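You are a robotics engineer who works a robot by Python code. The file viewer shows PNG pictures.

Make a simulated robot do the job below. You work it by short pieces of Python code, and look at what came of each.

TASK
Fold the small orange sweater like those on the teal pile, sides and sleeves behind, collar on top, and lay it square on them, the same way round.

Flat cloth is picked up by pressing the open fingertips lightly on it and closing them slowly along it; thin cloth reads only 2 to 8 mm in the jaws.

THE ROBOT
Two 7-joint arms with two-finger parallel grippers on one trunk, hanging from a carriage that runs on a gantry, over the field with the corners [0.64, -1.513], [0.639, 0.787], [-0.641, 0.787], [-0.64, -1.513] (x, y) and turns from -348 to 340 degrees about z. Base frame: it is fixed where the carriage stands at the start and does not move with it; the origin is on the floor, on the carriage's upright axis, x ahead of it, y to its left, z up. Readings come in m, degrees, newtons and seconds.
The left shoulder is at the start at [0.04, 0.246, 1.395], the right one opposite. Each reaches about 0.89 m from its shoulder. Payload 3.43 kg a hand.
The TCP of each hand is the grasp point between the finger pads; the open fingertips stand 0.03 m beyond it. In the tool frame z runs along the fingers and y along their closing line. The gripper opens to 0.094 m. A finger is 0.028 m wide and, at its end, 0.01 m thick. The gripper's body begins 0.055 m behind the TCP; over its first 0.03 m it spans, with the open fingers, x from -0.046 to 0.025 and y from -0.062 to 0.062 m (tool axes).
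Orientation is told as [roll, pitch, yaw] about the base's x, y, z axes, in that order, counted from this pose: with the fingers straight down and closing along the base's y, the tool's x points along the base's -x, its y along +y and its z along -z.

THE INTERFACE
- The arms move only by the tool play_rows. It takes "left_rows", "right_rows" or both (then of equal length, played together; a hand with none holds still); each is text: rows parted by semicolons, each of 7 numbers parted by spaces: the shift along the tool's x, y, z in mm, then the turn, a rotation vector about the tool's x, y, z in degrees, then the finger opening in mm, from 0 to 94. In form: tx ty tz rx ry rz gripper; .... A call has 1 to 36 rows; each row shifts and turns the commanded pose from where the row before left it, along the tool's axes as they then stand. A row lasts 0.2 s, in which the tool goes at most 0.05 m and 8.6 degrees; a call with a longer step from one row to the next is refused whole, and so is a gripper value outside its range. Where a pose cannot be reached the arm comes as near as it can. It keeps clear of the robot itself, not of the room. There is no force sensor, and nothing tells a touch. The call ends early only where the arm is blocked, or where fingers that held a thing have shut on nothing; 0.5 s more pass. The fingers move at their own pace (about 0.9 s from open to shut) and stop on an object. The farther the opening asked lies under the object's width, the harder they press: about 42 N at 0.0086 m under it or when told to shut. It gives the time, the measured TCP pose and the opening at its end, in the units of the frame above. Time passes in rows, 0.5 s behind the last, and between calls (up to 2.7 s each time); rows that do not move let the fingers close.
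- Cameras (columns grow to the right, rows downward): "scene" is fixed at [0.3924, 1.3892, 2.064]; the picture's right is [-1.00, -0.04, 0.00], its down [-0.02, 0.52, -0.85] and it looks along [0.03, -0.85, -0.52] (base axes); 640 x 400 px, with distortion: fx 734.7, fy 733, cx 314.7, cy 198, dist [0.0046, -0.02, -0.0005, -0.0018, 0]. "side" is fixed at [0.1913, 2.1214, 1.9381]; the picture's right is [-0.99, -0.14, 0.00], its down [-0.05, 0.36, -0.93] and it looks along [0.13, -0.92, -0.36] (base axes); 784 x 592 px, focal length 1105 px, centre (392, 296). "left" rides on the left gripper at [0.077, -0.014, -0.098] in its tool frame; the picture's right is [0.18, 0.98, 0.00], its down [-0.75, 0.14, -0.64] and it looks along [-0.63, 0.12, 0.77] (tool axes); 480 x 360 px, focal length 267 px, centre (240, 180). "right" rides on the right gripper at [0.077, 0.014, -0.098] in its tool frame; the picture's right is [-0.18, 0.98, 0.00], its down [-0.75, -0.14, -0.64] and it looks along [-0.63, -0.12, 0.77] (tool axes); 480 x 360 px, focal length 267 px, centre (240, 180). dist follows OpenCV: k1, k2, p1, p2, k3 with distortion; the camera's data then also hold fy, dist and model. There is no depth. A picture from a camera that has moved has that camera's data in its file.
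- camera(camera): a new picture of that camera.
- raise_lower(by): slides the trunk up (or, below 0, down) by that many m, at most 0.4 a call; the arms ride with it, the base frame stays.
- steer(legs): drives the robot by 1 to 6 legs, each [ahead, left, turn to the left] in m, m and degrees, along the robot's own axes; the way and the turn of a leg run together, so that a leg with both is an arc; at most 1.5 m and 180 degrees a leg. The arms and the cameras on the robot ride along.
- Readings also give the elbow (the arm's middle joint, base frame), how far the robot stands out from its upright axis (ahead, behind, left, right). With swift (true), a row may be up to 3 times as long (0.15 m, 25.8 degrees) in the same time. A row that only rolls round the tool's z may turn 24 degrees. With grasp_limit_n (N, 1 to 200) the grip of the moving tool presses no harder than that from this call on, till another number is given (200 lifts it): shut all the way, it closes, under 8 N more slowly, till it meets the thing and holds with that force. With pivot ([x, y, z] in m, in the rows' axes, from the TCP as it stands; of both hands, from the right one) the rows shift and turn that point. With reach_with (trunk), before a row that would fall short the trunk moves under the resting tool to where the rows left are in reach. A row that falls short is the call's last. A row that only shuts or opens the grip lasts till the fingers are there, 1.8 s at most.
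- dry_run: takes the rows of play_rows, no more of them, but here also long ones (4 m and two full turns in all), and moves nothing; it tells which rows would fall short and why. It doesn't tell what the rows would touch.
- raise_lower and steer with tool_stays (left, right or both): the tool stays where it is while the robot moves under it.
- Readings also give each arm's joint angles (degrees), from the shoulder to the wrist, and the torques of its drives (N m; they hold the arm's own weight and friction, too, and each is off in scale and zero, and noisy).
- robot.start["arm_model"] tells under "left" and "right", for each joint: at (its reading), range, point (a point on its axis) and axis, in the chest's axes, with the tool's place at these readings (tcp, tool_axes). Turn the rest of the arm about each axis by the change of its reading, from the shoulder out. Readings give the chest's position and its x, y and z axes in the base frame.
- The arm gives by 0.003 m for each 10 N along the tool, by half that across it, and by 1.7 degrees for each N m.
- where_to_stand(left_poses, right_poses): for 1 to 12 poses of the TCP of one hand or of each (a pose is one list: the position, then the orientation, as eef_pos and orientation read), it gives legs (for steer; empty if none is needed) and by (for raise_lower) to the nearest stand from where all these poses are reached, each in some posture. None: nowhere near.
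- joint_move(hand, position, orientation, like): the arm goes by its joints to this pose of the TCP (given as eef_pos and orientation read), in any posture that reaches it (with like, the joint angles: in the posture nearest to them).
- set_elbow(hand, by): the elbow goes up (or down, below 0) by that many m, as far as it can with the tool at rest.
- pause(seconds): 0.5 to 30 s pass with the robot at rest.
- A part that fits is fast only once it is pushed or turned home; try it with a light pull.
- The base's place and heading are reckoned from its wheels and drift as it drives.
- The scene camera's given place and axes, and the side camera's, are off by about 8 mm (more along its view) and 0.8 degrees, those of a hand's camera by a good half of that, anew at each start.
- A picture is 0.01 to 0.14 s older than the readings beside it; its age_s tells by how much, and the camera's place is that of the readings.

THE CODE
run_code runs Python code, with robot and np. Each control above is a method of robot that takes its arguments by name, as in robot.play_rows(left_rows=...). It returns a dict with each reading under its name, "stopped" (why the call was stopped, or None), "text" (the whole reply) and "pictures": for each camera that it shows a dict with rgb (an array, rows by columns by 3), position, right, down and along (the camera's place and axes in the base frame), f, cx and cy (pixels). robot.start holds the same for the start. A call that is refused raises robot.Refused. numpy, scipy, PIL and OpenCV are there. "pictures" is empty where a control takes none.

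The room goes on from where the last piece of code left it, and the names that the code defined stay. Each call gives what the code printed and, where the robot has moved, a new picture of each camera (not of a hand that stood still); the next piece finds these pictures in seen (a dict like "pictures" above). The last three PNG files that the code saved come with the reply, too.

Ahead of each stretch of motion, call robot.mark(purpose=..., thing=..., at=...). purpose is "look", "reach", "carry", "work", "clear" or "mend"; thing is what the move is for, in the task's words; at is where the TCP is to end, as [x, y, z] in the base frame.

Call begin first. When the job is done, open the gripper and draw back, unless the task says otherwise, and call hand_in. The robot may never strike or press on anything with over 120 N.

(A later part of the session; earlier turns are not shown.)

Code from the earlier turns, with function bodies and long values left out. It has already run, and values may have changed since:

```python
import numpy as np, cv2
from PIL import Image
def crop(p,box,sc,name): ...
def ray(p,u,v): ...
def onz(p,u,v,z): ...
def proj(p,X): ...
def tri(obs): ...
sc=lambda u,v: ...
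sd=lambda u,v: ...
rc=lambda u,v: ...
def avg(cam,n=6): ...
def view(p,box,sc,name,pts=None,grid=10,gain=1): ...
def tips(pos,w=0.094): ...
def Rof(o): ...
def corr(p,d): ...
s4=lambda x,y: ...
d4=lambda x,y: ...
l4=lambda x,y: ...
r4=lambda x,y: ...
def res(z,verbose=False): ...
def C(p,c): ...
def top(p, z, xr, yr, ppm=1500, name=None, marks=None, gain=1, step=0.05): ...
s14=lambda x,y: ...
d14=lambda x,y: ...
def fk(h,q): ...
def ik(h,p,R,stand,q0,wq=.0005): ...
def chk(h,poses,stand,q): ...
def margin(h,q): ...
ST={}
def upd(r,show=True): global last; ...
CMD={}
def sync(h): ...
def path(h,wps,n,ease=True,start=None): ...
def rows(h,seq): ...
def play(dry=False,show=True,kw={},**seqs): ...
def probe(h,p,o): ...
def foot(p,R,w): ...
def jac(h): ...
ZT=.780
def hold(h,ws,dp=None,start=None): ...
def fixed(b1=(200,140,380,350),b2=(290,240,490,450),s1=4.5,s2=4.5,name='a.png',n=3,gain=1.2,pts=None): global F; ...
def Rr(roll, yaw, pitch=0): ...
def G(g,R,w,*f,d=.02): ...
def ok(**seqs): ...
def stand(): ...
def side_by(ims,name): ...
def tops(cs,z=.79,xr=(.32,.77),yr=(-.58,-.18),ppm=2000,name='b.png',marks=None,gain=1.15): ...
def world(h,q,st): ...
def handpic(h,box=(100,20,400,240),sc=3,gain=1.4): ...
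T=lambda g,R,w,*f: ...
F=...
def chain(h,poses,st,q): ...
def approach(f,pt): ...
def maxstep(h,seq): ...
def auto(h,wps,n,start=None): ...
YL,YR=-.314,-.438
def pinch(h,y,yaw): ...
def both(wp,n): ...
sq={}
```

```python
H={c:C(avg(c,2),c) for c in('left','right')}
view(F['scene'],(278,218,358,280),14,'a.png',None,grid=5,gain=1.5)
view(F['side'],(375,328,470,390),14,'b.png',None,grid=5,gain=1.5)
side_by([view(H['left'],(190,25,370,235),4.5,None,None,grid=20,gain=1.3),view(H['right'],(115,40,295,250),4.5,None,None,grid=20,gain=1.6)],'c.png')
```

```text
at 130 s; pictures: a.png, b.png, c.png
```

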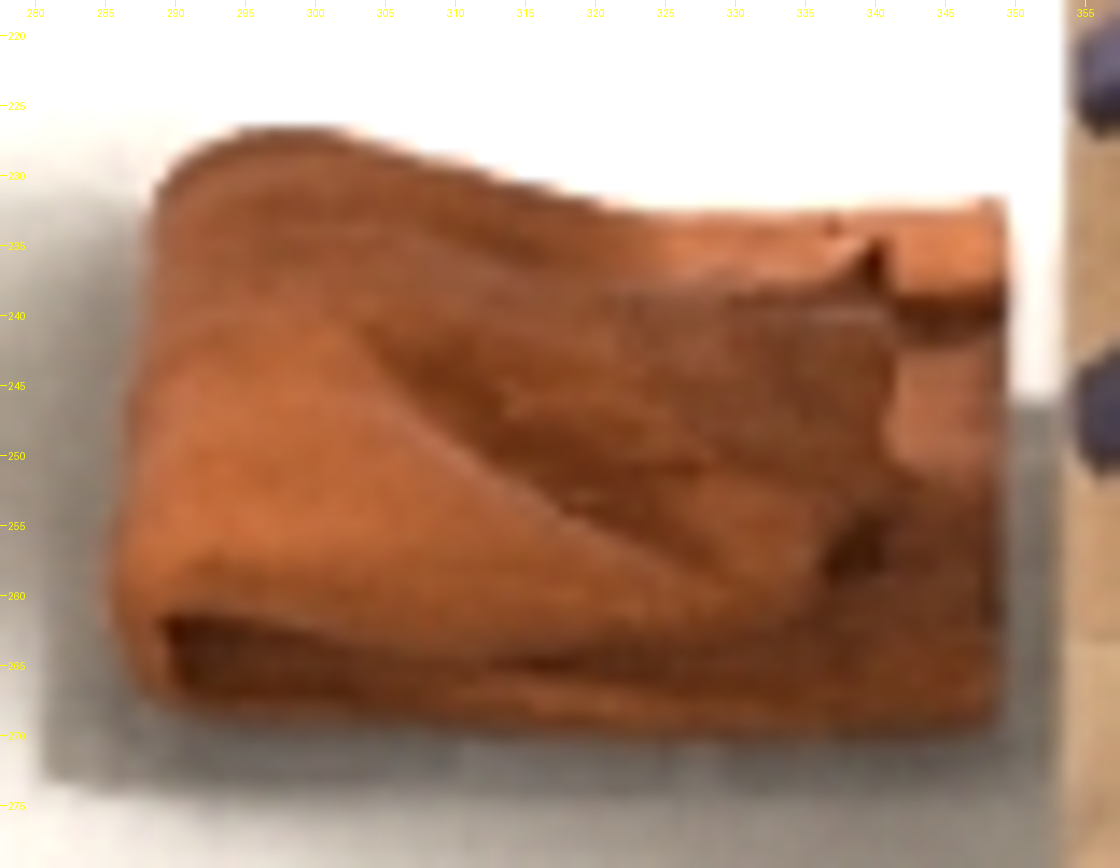

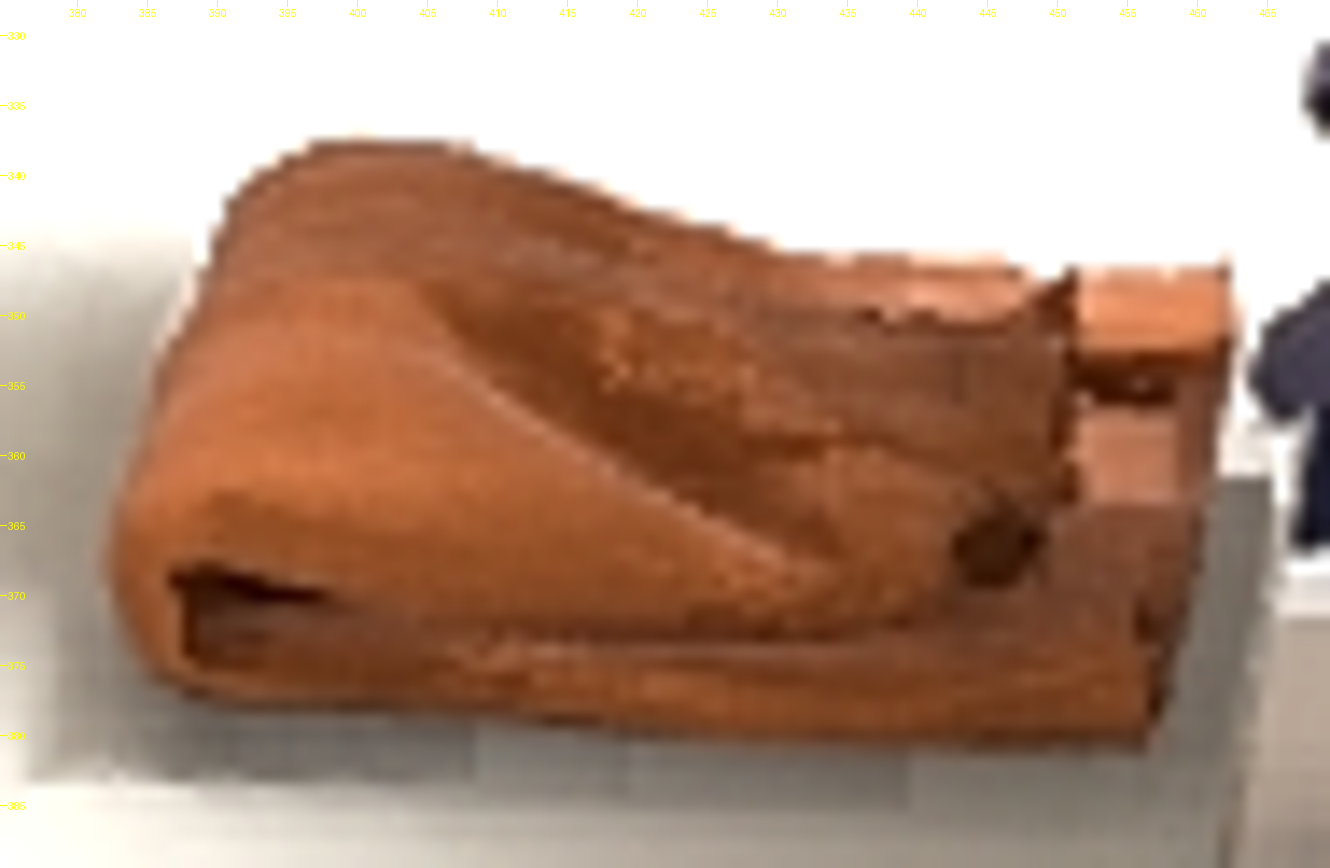

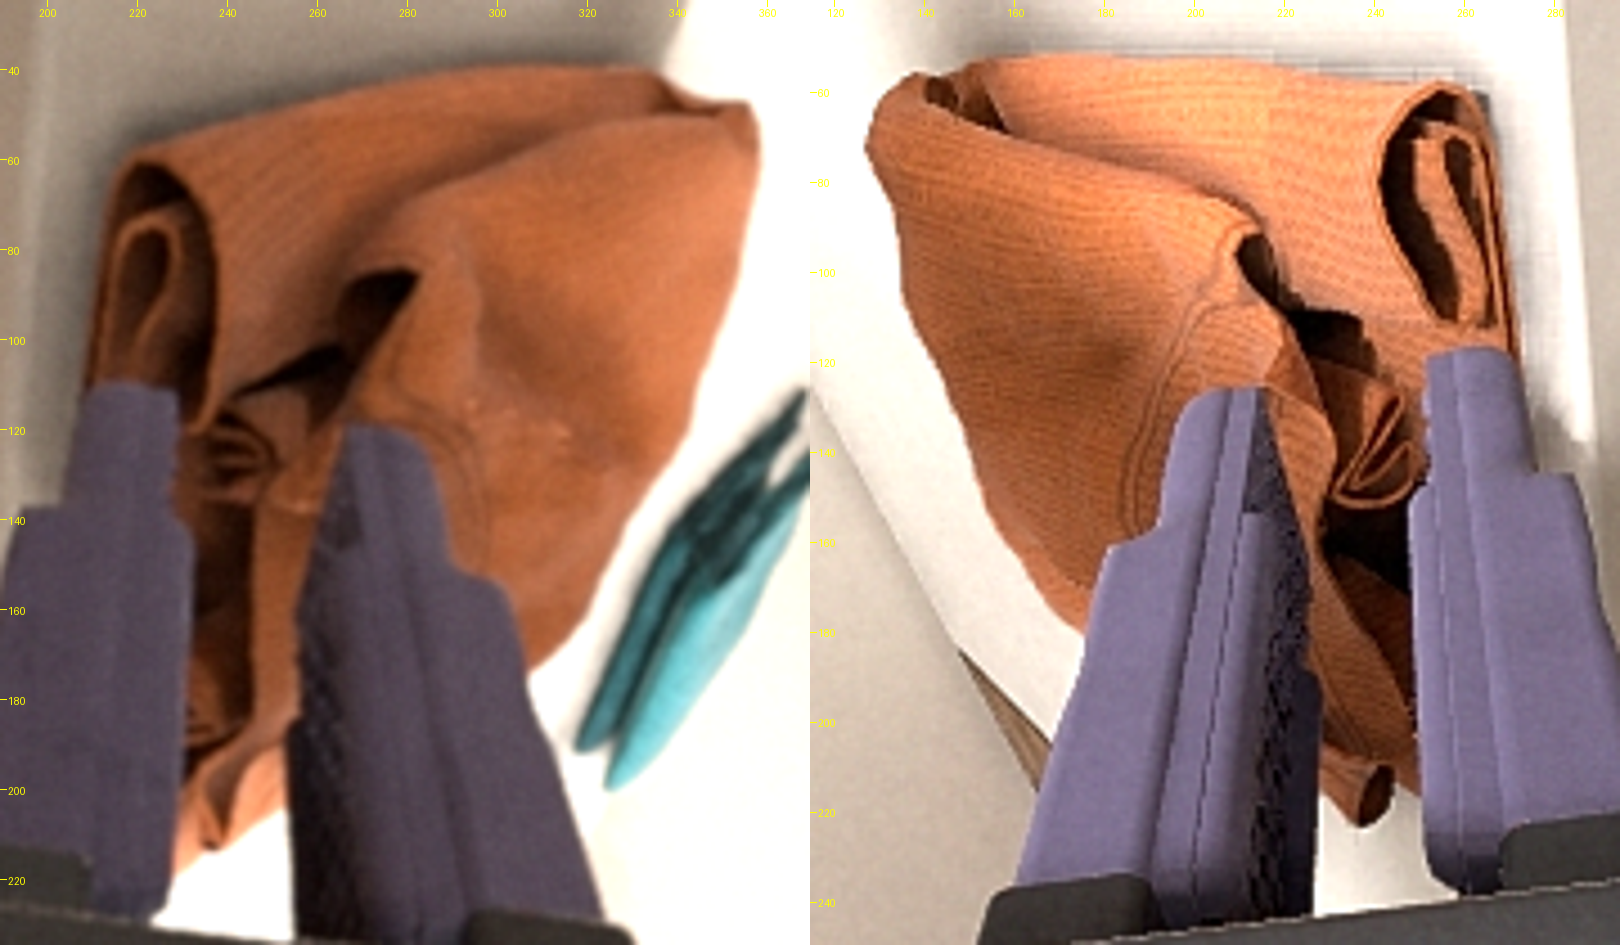

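```python
def omask(p,unknown=True):
    a=cv2.GaussianBlur(p['rgb'],(3,3),0).astype(float);r,g,b=a[...,0],a[...,1],a[...,2]
    m=(r>1.5*g)&(r>2*b)
    if unknown: m|=(b>=r*.98)&(r<135)|(r<50)
    return m
def hull(ps,xr,yr,zr,d=.004):
    xs,ys,zs=[np.arange(a,b,d) for a,b in(xr,yr,zr)]
    X=np.stack(np.meshgrid(xs,ys,zs,indexing='ij'),-1).reshape(-1,3);keep=np.ones(len(X),bool)
    for p in ps:
        m=omask(p);uv=proj(p,X).round().astype(int);ins=(uv[:,0]>=0)&(uv[:,1]>=0)&(uv[:,0]<m.shape[1])&(uv[:,1]<m.shape[0])
        k=np.ones(len(X),bool);k[ins]=m[uv[ins,1],uv[ins,0]];keep&=k
    K=keep.reshape(len(xs),len(ys),len(zs));return xs,ys,(K*zs).max(2)
xs,ys,Z=hull([F['scene'],F['side'],H['left'],H['right']],(.35,.57),(-.50,-.27),(.782,.87))
print('     ',(ys[::-4]*1000).round().astype(int))
for i in range(len(xs)-1,-1,-3): print('%.3f'%xs[i],np.where(Z[i,::-4]>0,(Z[i,::-4]-ZT)*1000,0).round().astype(int))
st=stand();print(st)
for q0 in([-20,10,-30,50,-20,60,-40],[-20,15,-40,70,-20,40,-40],[10,5,-90,50,0,80,0]):
  for s2 in(st,(-.02,st[1]+.08,0,1.395)):
    print(s2);chain('right',[T((.338,-.385,.79),Rr(0,90,-80),0)[:2],T((.37,-.385,.87),Rr(0,90,-50),0)[:2],T((.44,-.385,.93),Rr(0,90,-15),0)[:2]],s2,np.array(q0,float))
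```

```text
[-272 -288 -304 -320 -336 -352 -368 -384 -400 -416 -432 -448 -464 -480 -496]
0.566 [0 0 0 0 0 0 0 0 0 0 0 0 0 0 0]
0.554 [0 0 0 0 0 0 0 0 0 0 0 0 0 0 0]
0.542 [ 0  0 30 30 18 18  6 26 18 18 14  0  0  0  0]
0.530 [ 0  0 38 42 42 46 46 46 42 42 42 22 26  0  0]
0.518 [ 0  0 42 38 46 50 50 46 46 46 42 34 30  0  0]
0.506 [ 0  0 46 46 50 54 50 50 50 50 46 42 34  0  0]
0.494 [ 0  0 46 50 46 54 54 50 54 50 42 38 26  0  0]
0.482 [ 0 46 50 54 54 58 58 54 54 50 42 34 22  0  0]
0.470 [ 0 50 54 58 58 54 58 58 54 50 38 30 14  0  0]
0.458 [ 0 54 58 62 62 62 62 58 46 42 34 26 14  0  0]
0.446 [ 0 58 62 66 66 66 58 26 50 38 34 22 14  0  0]
0.434 [ 0 62 66 70 70 66 58 46 42 38 30 22 14  0  0]
0.422 [ 0 66 70 74 70 62 38 50 42 34 30 22 14  0  0]
0.410 [ 0 70 74 78 74 58 50 46 38 30 30 22 14  0  0]
0.398 [ 0 50 70 78 66 66 58 50 42 34 26 18  6  0  0]
0.386 [ 0 78 54 74 70 62 54 50 42 34 26 14 14  0  0]
0.374 [78 82 86 62 70 58 50 50 42 34 22 22 14  0  0]
0.362 [ 0 38 30 34 38 38 34 26 26 26 18 18 14  0  0]
0.350 [0 0 0 0 0 0 0 0 0 0 0 0 0 0 0]
(0.0732, -0.3735, np.float64(-0.5442935316045925), 1.3947)
(0.0732, -0.3735, np.float64(-0.5442935316045925), 1.3947)
   right [ 0.308 -0.385  0.795] err 0.000 [-27.  -8. -44.  60.  52.  37. -74.] elb [-0.02 -0.55  1.09] wr [ 0.12 -0.39  0.83]
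   right [ 0.347 -0.385  0.889] err 0.000 [ -28.    3.  -55.  105.   57.  -20. -100.] elb [-0.03 -0.61  1.09] wr [ 0.2  -0.39  1.01]
   right [ 0.432 -0.385  0.959] err 0.000 [ 13.  14. -62. 112.  32. -99. -59.] elb [ 0.2  -0.68  1.07] wr [ 0.38 -0.39  1.14]
(-0.02, -0.2935, 0, 1.395)
   right [ 0.308 -0.385  0.795] err 0.000 [-22.   1. -37.  70.  42.  27. -75.] elb [-0.08 -0.53  1.07] wr [ 0.12 -0.39  0.83]
   right [ 0.347 -0.385  0.889] err 0.000 [-20.  11. -43. 108.  46. -33. -92.] elb [-0.07 -0.58  1.07] wr [ 0.2  -0.39  1.01]
   right [ 0.432 -0.385  0.959] err 0.000 [  9.   9. -38. 105.  32. -96. -83.] elb [ 0.09 -0.57  1.06] wr [ 0.38 -0.39  1.14]
(0.0732, -0.3735, np.float64(-0.5442935316045925), 1.3947)
   right [ 0.308 -0.385  0.795] err 0.000 [-26.  -7. -45.  60.  53.  37. -74.] elb [-0.02 -0.55  1.09] wr [ 0.12 -0.39  0.83]
   right [ 0.347 -0.385  0.889] err 0.000 [ -28.    3.  -55.  105.   57.  -20. -100.] elb [-0.03 -0.61  1.09] wr [ 0.2  -0.39  1.01]
   right [ 0.432 -0.385  0.959] err 0.000 [ 13.  14. -62. 112.  32. -99. -59.] elb [ 0.2  -0.68  1.07] wr [ 0.38 -0.39  1.14]
(-0.02, -0.2935, 0, 1.395)
   right [ 0.308 -0.385  0.795] err 0.000 [-21.   2. -39.  69.  44.  27. -74.] elb [-0.08 -0.53  1.07] wr [ 0.12 -0.39  0.83]
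   right [ 0.347 -0.385  0.889] err 0.000 [-19.  11. -44. 108.  46. -33. -92.] elb [-0.07 -0.59  1.07] wr [ 0.2  -0.39  1.01]
   right [ 0.432 -0.385  0.959] err 0.000 [  9.   9. -38. 105.  32. -96. -83.] elb [ 0.09 -0.57  1.06] wr [ 0.38 -0.39  1.14]
(0.0732, -0.3735, np.float64(-0.5442935316045925), 1.3947)
   right [ 0.308 -0.385  0.795] err 0.000 [-24.  -6. -49.  58.  59.  34. -69.] elb [-0.01 -0.56  1.08] wr [ 0.12 -0.39  0.83]
   right [ 0.347 -0.385  0.889] err 0.000 [ -27.    3.  -55.  105.   58.  -21. -100.] elb [-0.03 -0.61  1.09] wr [ 0.2  -0.39  1.01]
   right [ 0.432 -0.385  0.959] err 0.000 [ 13.  14. -63. 112.  32. -99. -59.] elb [ 0.2  -0.68  1.07] wr [ 0.38 -0.39  1.14]
(-0.02, -0.2935, 0, 1.395)
   right [ 0.308 -0.385  0.795] err 0.000 [-16.   5. -49.  66.  54.  21. -66.] elb [-0.06 -0.55  1.06] wr [ 0.12 -0.39  0.83]
   right [ 0.347 -0.385  0.889] err 0.000 [-17.  14. -48. 108.  49. -35. -89.] elb [-0.06 -0.6   1.07] wr [ 0.2  -0.39  1.01]
   right [ 0.432 -0.385  0.959] err 0.000 [  9.   9. -39. 105.  33. -96. -84.] elb [ 0.1  -0.57  1.07] wr [ 0.38 -0.39  1.14]
at 130 s; pictures: none, as the robot has not moved
```

```python
YC=-.383
wl=[((.37,-.315,.905),Rr(0,-85,-30),30,.3),((.47,-.345,.91),Rr(0,-45,-10),55,.66),((.518,YC,.872),Rr(0,0,0),66,1)]
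sl=auto('left',wl,16);print(len(sl))
print(ok(left=sl+path('left',[((.518,YC,.84),Rr(0,0,0),66),((.44,YC,.82),Rr(0,0,0),66)],8,start=sl[-1])))
for pt in(-60,-68,-75,-85):
    sr=auto('right',[T((.335,YC,.795),Rr(0,90,pt),70)],8);print(pt,ok(right=sr))
qt,e,er,pts=ik('right',*T((.30,YC,.80),Rr(0,90,-80),0)[:2],st,np.array([-27,-3,-50,60,53,37,-74.]));print(qt.round())
for t in np.linspace(0,1,9):
    p,R,pts=world('right',ST['right']['q']*(1-t)+qt*t,st);print('   tip',(p+.03*R[:,2]).round(3),R[:,2].round(2),pts[3].round(2))
```

```text
26
True
-60 True
right hand would fall short: row 7, 8 (row 7: the arm would meet the other arm; short by 0.003 m and 1.0 degrees; another posture of the arm reaches the last pose; with reach_with the robot looks for a place from which the rows are in reach)
-68 False
right hand would fall short: row 7, 8 (row 7: the arm would meet the other arm; short by 0.009 m and 3.0 degrees; another posture of the arm reaches the last pose; with reach_with the robot looks for a place from which the rows are in reach)
-75 False
right hand would fall short: row 6, 7 (row 6: joint 3, 6 at its end (1 is at the shoulder); short by 0.009 m and 4.0 degrees; the last pose is in reach with the trunk moved by -0.05 m; with reach_with the robot looks for a place from which the rows are in reach)
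-85 False
[-30.  -6. -48.  62.  58.  38. -72.]
   tip [ 0.334 -0.448  0.832] [ 0.77  0.   -0.64] [ 0.37 -0.65  1.18]
   tip [ 0.263 -0.339  0.794] [ 0.5   0.13 -0.85] [ 0.33 -0.64  1.14]
   tip [ 0.217 -0.22   0.801] [ 0.28  0.38 -0.88] [ 0.29 -0.62  1.1 ]
   tip [ 0.219 -0.121  0.839] [ 0.21  0.63 -0.75] [ 0.24 -0.61  1.08]
   tip [ 0.267 -0.072  0.877] [ 0.33  0.78 -0.54] [ 0.18 -0.6   1.06]
   tip [ 0.334 -0.087  0.888] [ 0.56  0.74 -0.36] [ 0.13 -0.58  1.06]
   tip [ 0.378 -0.162  0.866] [ 0.8   0.54 -0.27] [ 0.07 -0.57  1.06]
   tip [ 0.368 -0.271  0.828] [ 0.94  0.25 -0.22] [ 0.02 -0.57  1.07]
   tip [ 0.3   -0.383  0.8  ] [ 0.98  0.   -0.17] [-0.04 -0.56  1.09]
at 130 s; pictures: scene, side
```

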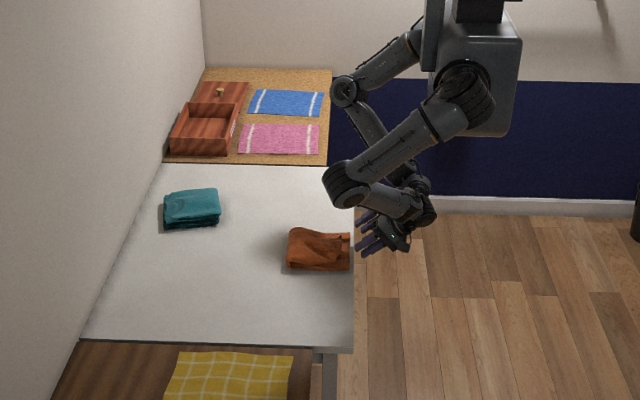

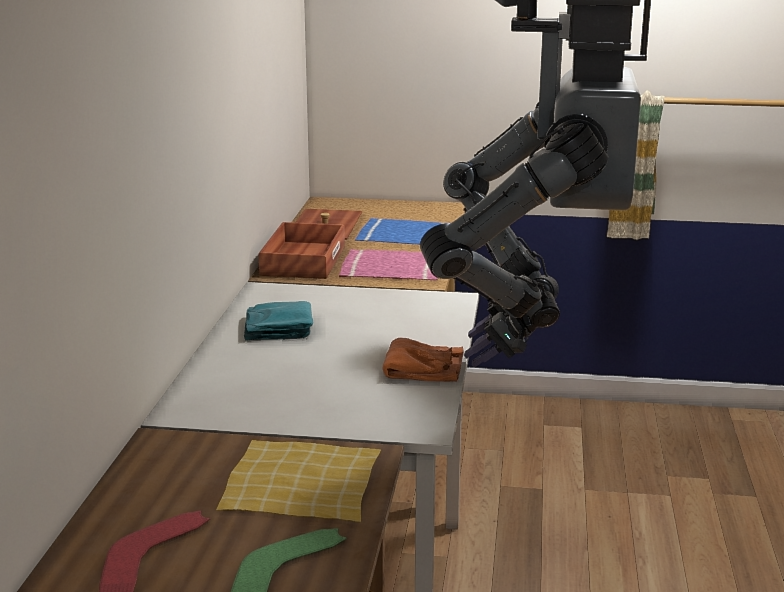

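```python
robot.mark(purpose='reach',thing="the folded sweater: left hand to its fold, right hand to its collar end",at=[.518,YC,.872])
n=len(sl)
sr=hold('right',[18]*11)
sr+=path('right',[T((.333,-.41,.812),Rr(0,90,-62),55),T((.346,YC,.796),Rr(0,90,-72),76)],n-11)
if ok(left=sl,right=sr):
    play(left=sl,right=sr)
    fixed((250,190,410,300),(340,300,520,410),5,5,n=1)
    side_by([handpic('left',(0,0,480,250),1.9,1.2),handpic('right',(0,0,480,250),1.9,1.5)],'b.png')
```

```text
left [0.5179, -0.3832, 0.8723] [0.0, -0.2, -0.2] w 0.0655 q [12.3, -7.5, -33.1, 78.6, 9.6, -92.9, 24.7] tq [9.64, -5.13, 1.65, 8.91, -0.08, 0.1, -0.02] elb [0.212, -0.19, 1.074]
right [0.3172, -0.3826, 0.8059] [-72.0, 0.2, 89.8] w 0.0752 q [40.9, -9.6, -147.7, 76.8, -27.5, -110.0, 83.3] tq [8.18, -5.15, 4.78, 2.32, 0.11, -0.86, -0.06] elb [0.309, -0.549, 1.127]
t 136.0 stopped None [0.0726, -0.3718, -0.7] [0.0732, -0.3735, 1.3947]
left off mm [-0.1 -0.2  0.3] deg 0.3
right off mm [-0.3  0.4  0.6] deg 0.3
at 136 s; pictures: scene, right, left, side, a.png, b.png
```

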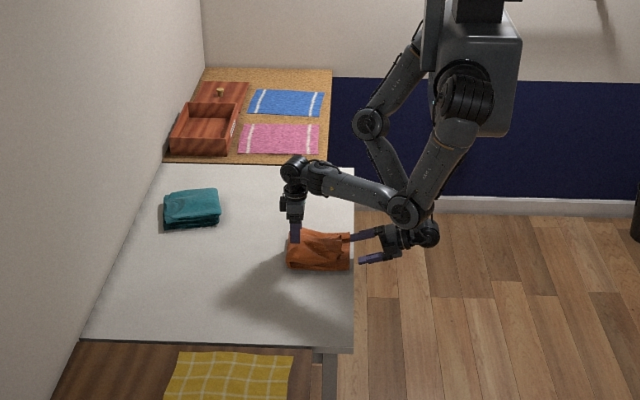

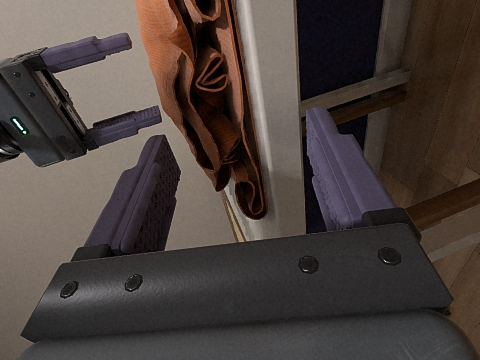

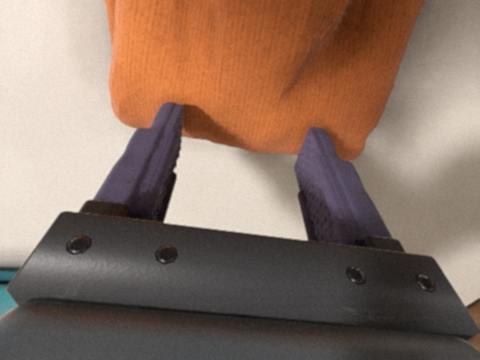

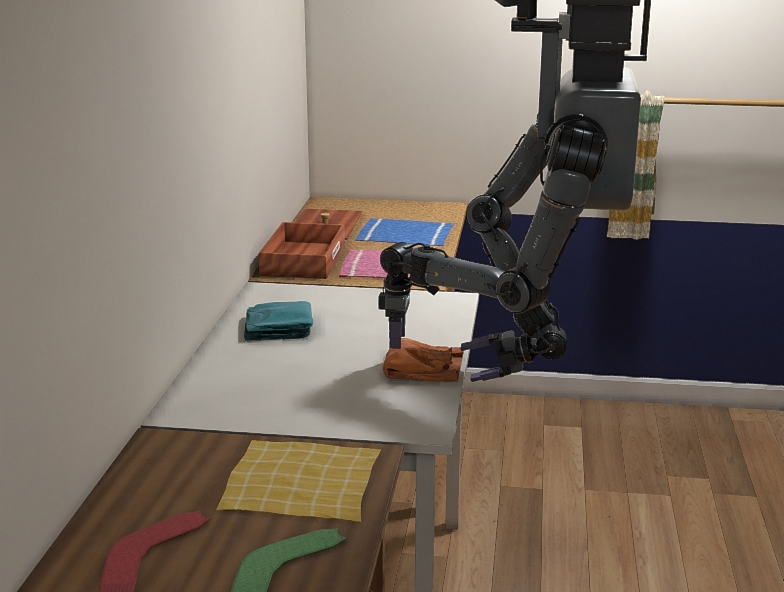

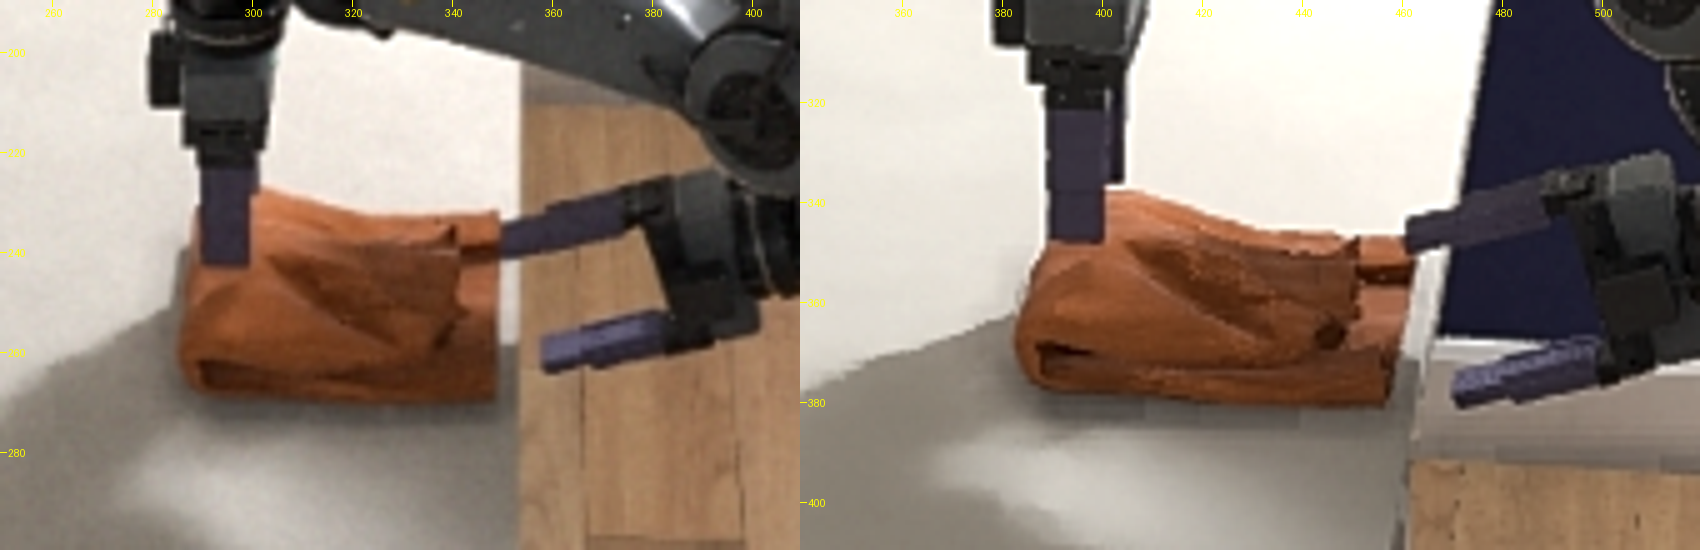

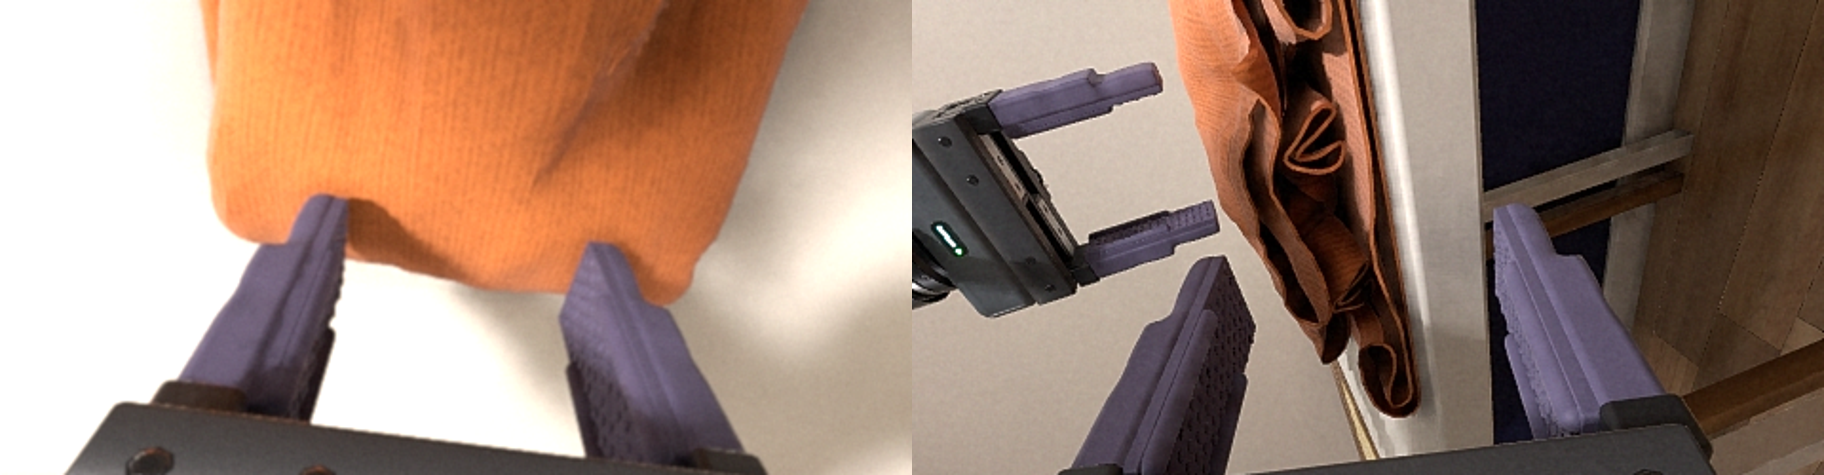

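```python
robot.mark(purpose='work',thing="smooth the fold and slide the folded sweater into the right hand",at=[.49,YC,.836])
R00=Rr(0,0,0)
sl=path('left',[T((.517,YC,.815),R00,66),T((.508,YC,.808),R00,66),T((.488,YC,.806),R00,66)],9)
if ok(left=sl):
    play(left=sl)
    fixed((250,190,410,300),(340,300,520,410),5,5,n=1)
    side_by([handpic('left',(0,0,480,250),1.9,1.2),handpic('right',(0,0,480,250),1.9,1.5)],'b.png')
```

```text
left [0.4885, -0.3833, 0.8361] [0.0, -0.2, -0.2] w 0.0655 q [8.4, -6.2, -35.1, 78.0, 10.3, -88.2, 25.6] tq [7.86, -4.93, 1.22, 9.0, 0.01, -0.03, 0.05] elb [0.1889, -0.183, 1.067]
right [0.3175, -0.3828, 0.8059] [-72.0, 0.2, 89.8] w 0.0752 q [41.0, -9.6, -147.7, 76.8, -27.4, -110.0, 83.3] tq [7.69, -5.4, 4.82, 1.97, 0.08, -0.91, -0.03] elb [0.309, -0.549, 1.127]
t 138.1 stopped None [0.0727, -0.3718, -0.7] [0.0733, -0.3735, 1.3947]
left off mm [ 0.5 -0.3  0.1] deg 0.3
at 140 s; pictures: scene, left, side, a.png, b.png
```

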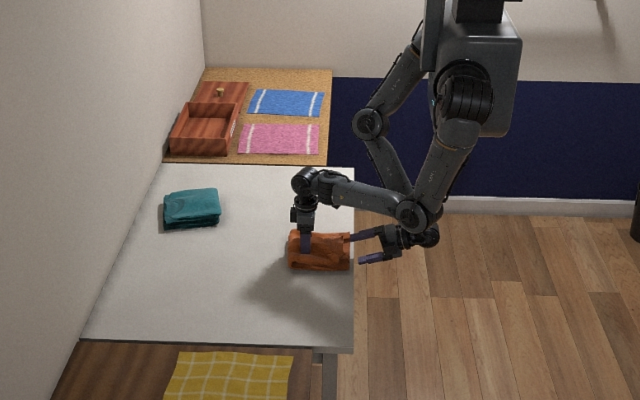

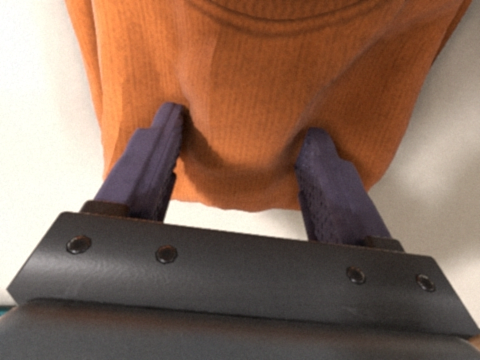

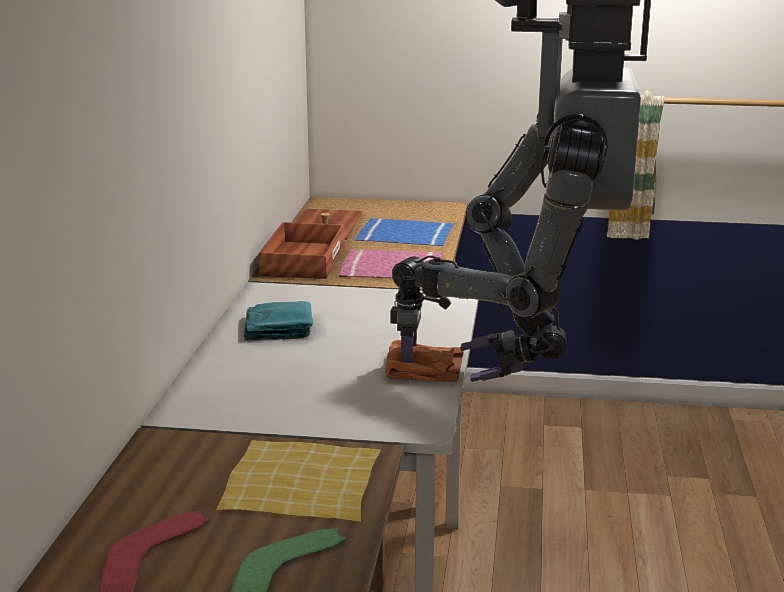

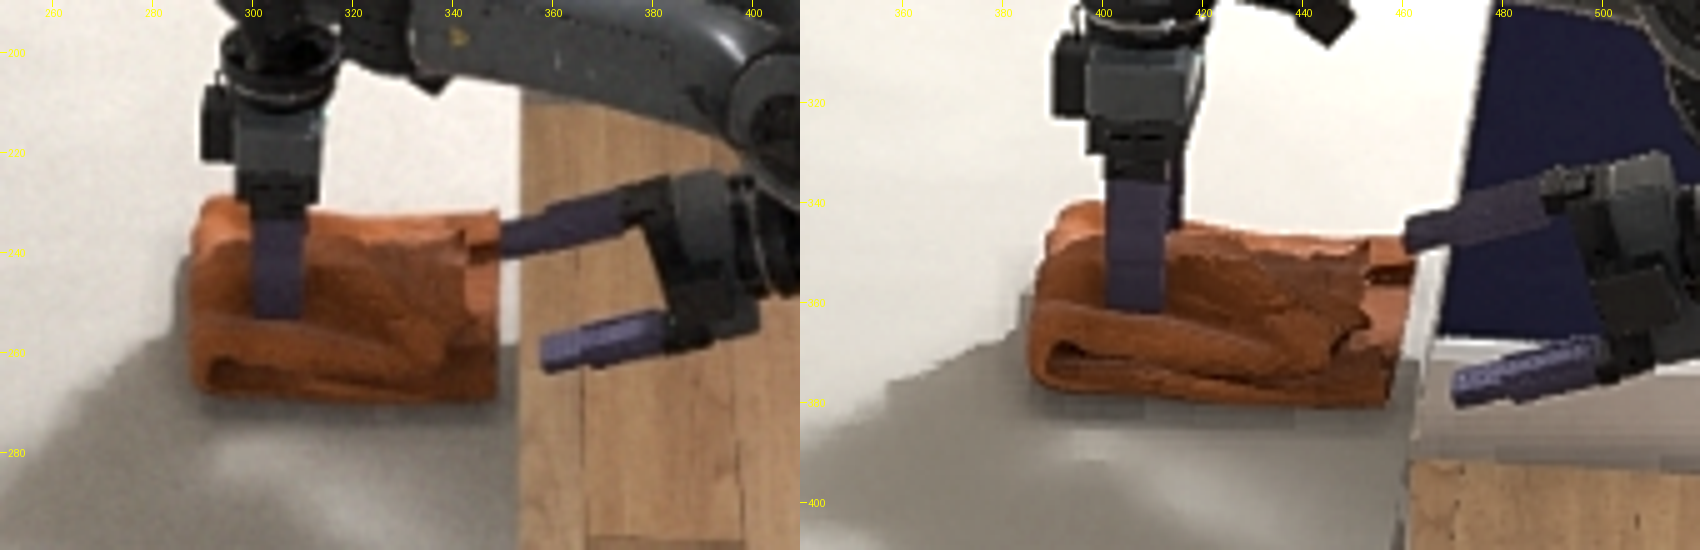

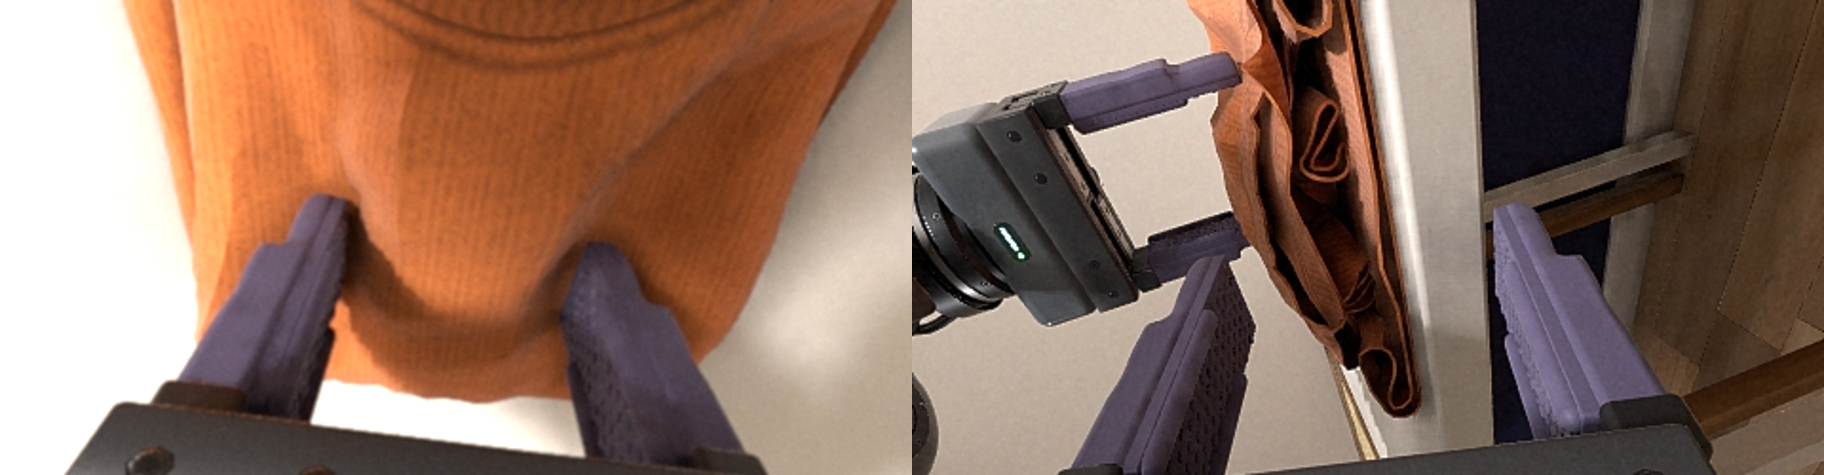

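```python
sl=path('left',[T((.485,YC,.795),R00,66),T((.465,YC,.793),R00,66)],7)
if ok(left=sl):
    play(left=sl)
    fixed((250,190,410,300),(340,300,520,410),5,5,n=1)
    side_by([handpic('left',(0,0,480,250),1.9,1.2),handpic('right',(0,0,480,250),1.9,1.5)],'b.png')
```

```text
left [0.4658, -0.3834, 0.8245] [0.0, -0.4, -0.3] w 0.0655 q [5.7, -4.7, -37.2, 79.9, 11.1, -86.9, 26.6] tq [5.89, -4.46, 1.11, 7.88, 0.04, -0.17, 0.19] elb [0.173, -0.175, 1.063]
right [0.3177, -0.3827, 0.8059] [-72.0, 0.2, 89.8] w 0.0752 q [41.0, -9.6, -147.7, 76.8, -27.4, -110.0, 83.3] tq [7.81, -5.27, 4.84, 2.1, 0.07, -0.94, -0.03] elb [0.309, -0.549, 1.127]
t 144.6 stopped None [0.0727, -0.3718, -0.7] [0.0734, -0.3734, 1.3947]
left off mm [ 0.8 -0.4  1.5] deg 0.5
at 146 s; pictures: scene, left, side, a.png, b.png
```

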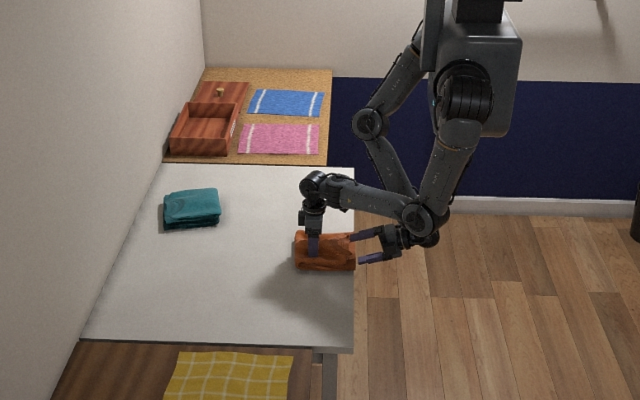

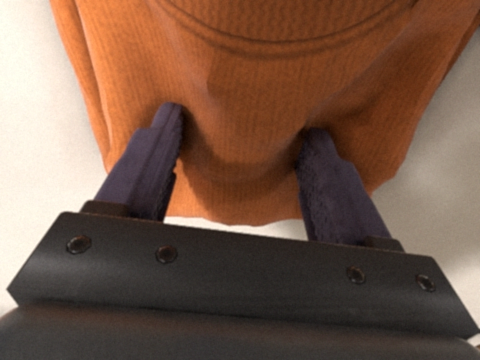

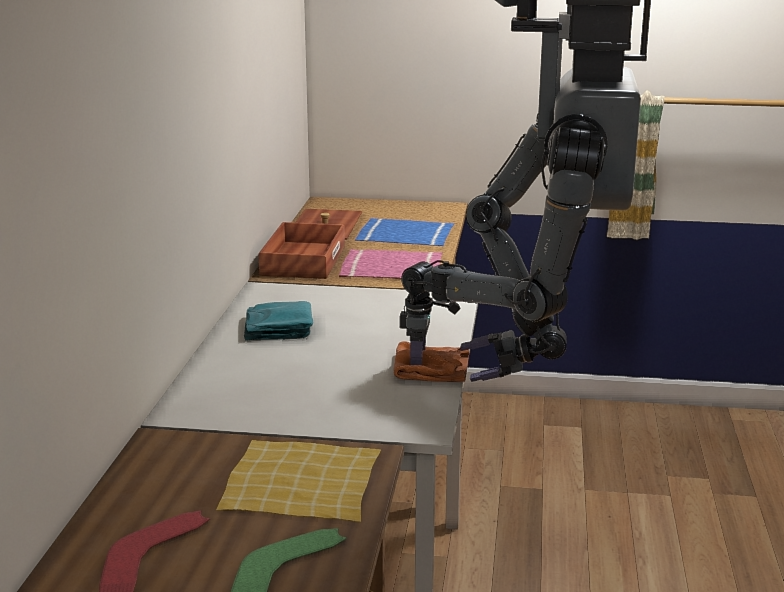

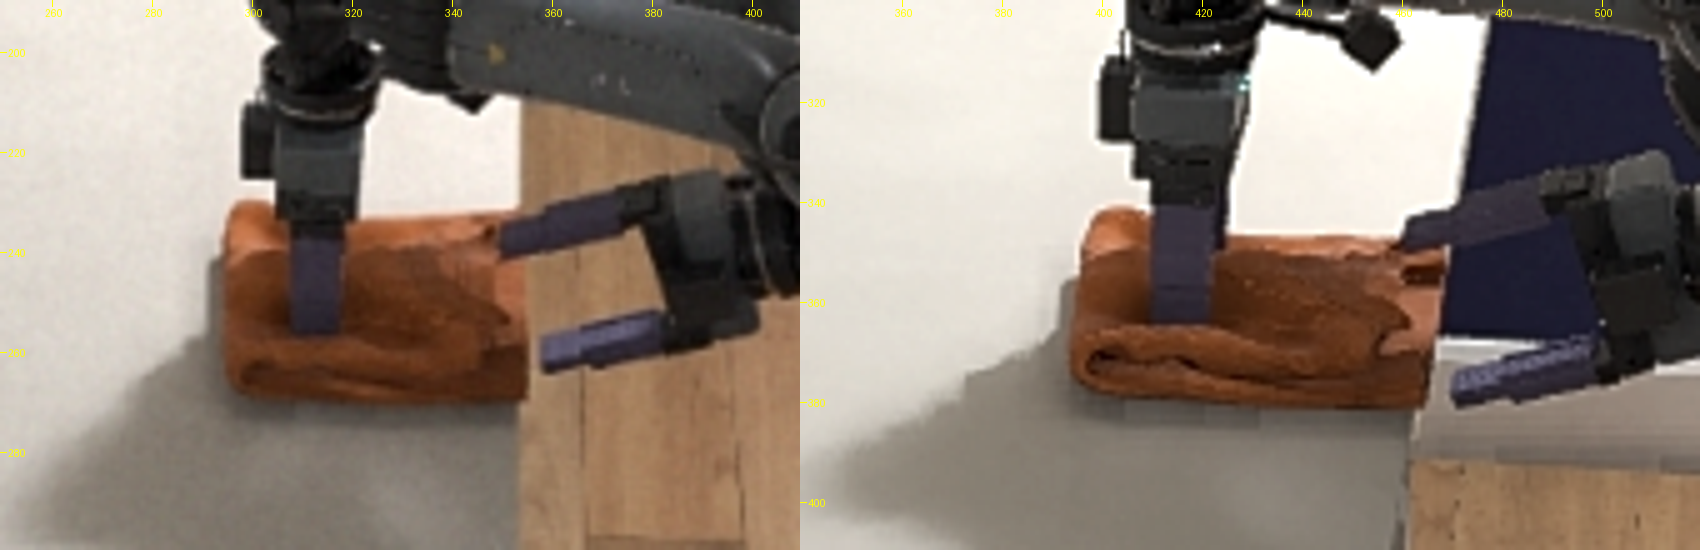

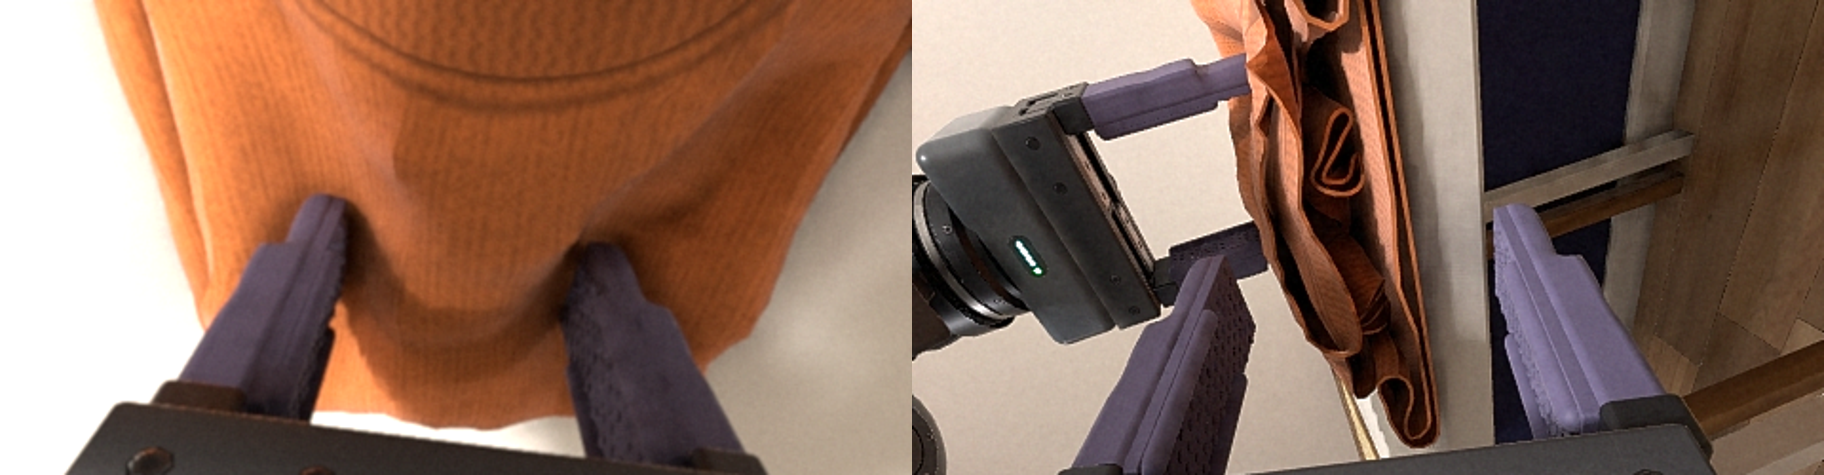

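```python
sl=path('left',[T((.404,YC,.7935),R00,66)],9)
if ok(left=sl):
    play(left=sl)
    fixed((280,190,440,300),(370,300,550,410),5,5,n=1)
    side_by([handpic('left',(0,0,480,250),1.9,1.2),handpic('right',(0,0,480,250),1.9,1.5)],'b.png')
```

```text
left [0.4044, -0.3831, 0.8245] [0.0, -0.4, -0.3] w 0.0655 q [-0.7, 0.4, -43.7, 89.3, 14.0, -88.2, 30.0] tq [4.19, -3.95, 1.26, 7.6, -0.07, -0.14, 0.11] elb [0.134, -0.147, 1.056]
right [0.3177, -0.3828, 0.8059] [-72.0, 0.2, 89.8] w 0.0752 q [41.0, -9.6, -147.7, 76.8, -27.4, -110.0, 83.3] tq [7.72, -5.47, 4.93, 1.96, 0.08, -0.94, -0.02] elb [0.309, -0.549, 1.127]
t 151.3 stopped None [0.0727, -0.3718, -0.7] [0.0733, -0.3734, 1.3947]
left off mm [ 0.4 -0.1  1. ] deg 0.5
at 153 s; pictures: scene, left, side, a.png, b.png
```

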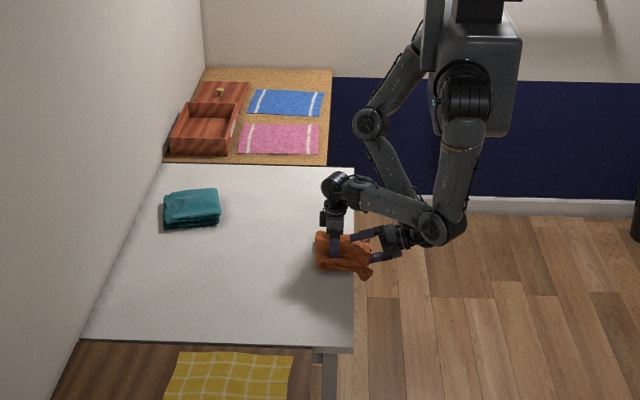

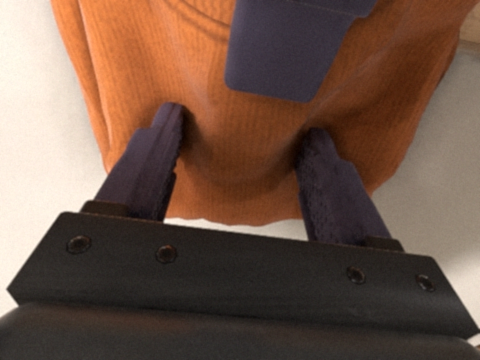

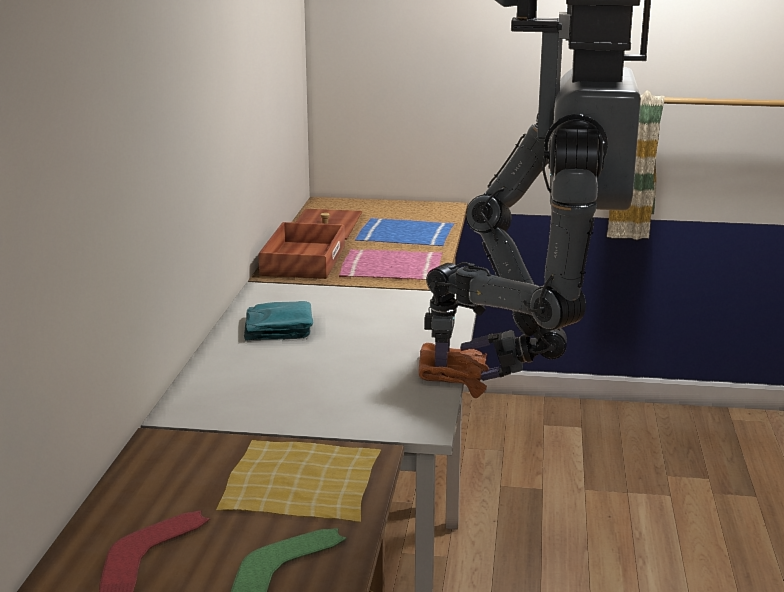

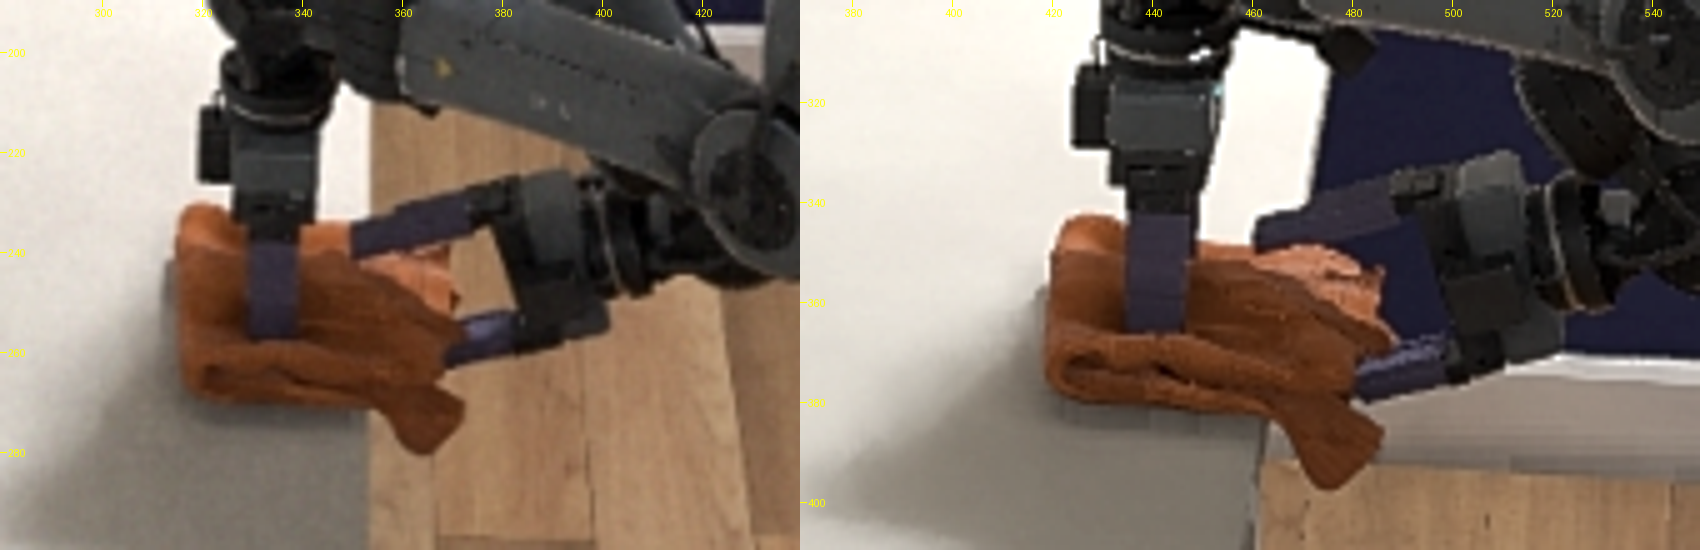

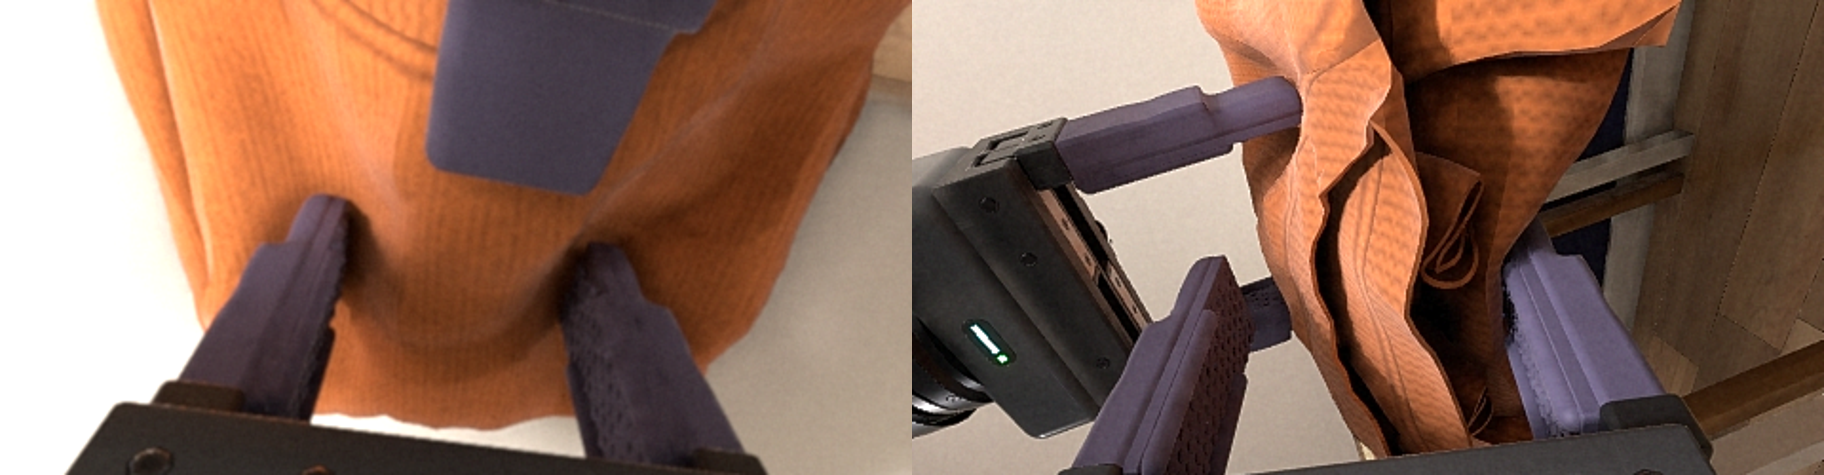

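```python
pr=C(avg('right',3),'right')
a=np.clip(255*(pr['rgb']/255.)**.6,0,255).astype(np.uint8)
Image.fromarray(np.rot90(a[0:250,130:420],-1).copy()).resize((1125,1305),Image.BICUBIC).save('a.png')
fixed((335,228,395,288),(448,335,518,405),14,12,n=2,gain=1.6,name='b.png')
```

```text
at 157 s; pictures: a.png, b.png
```

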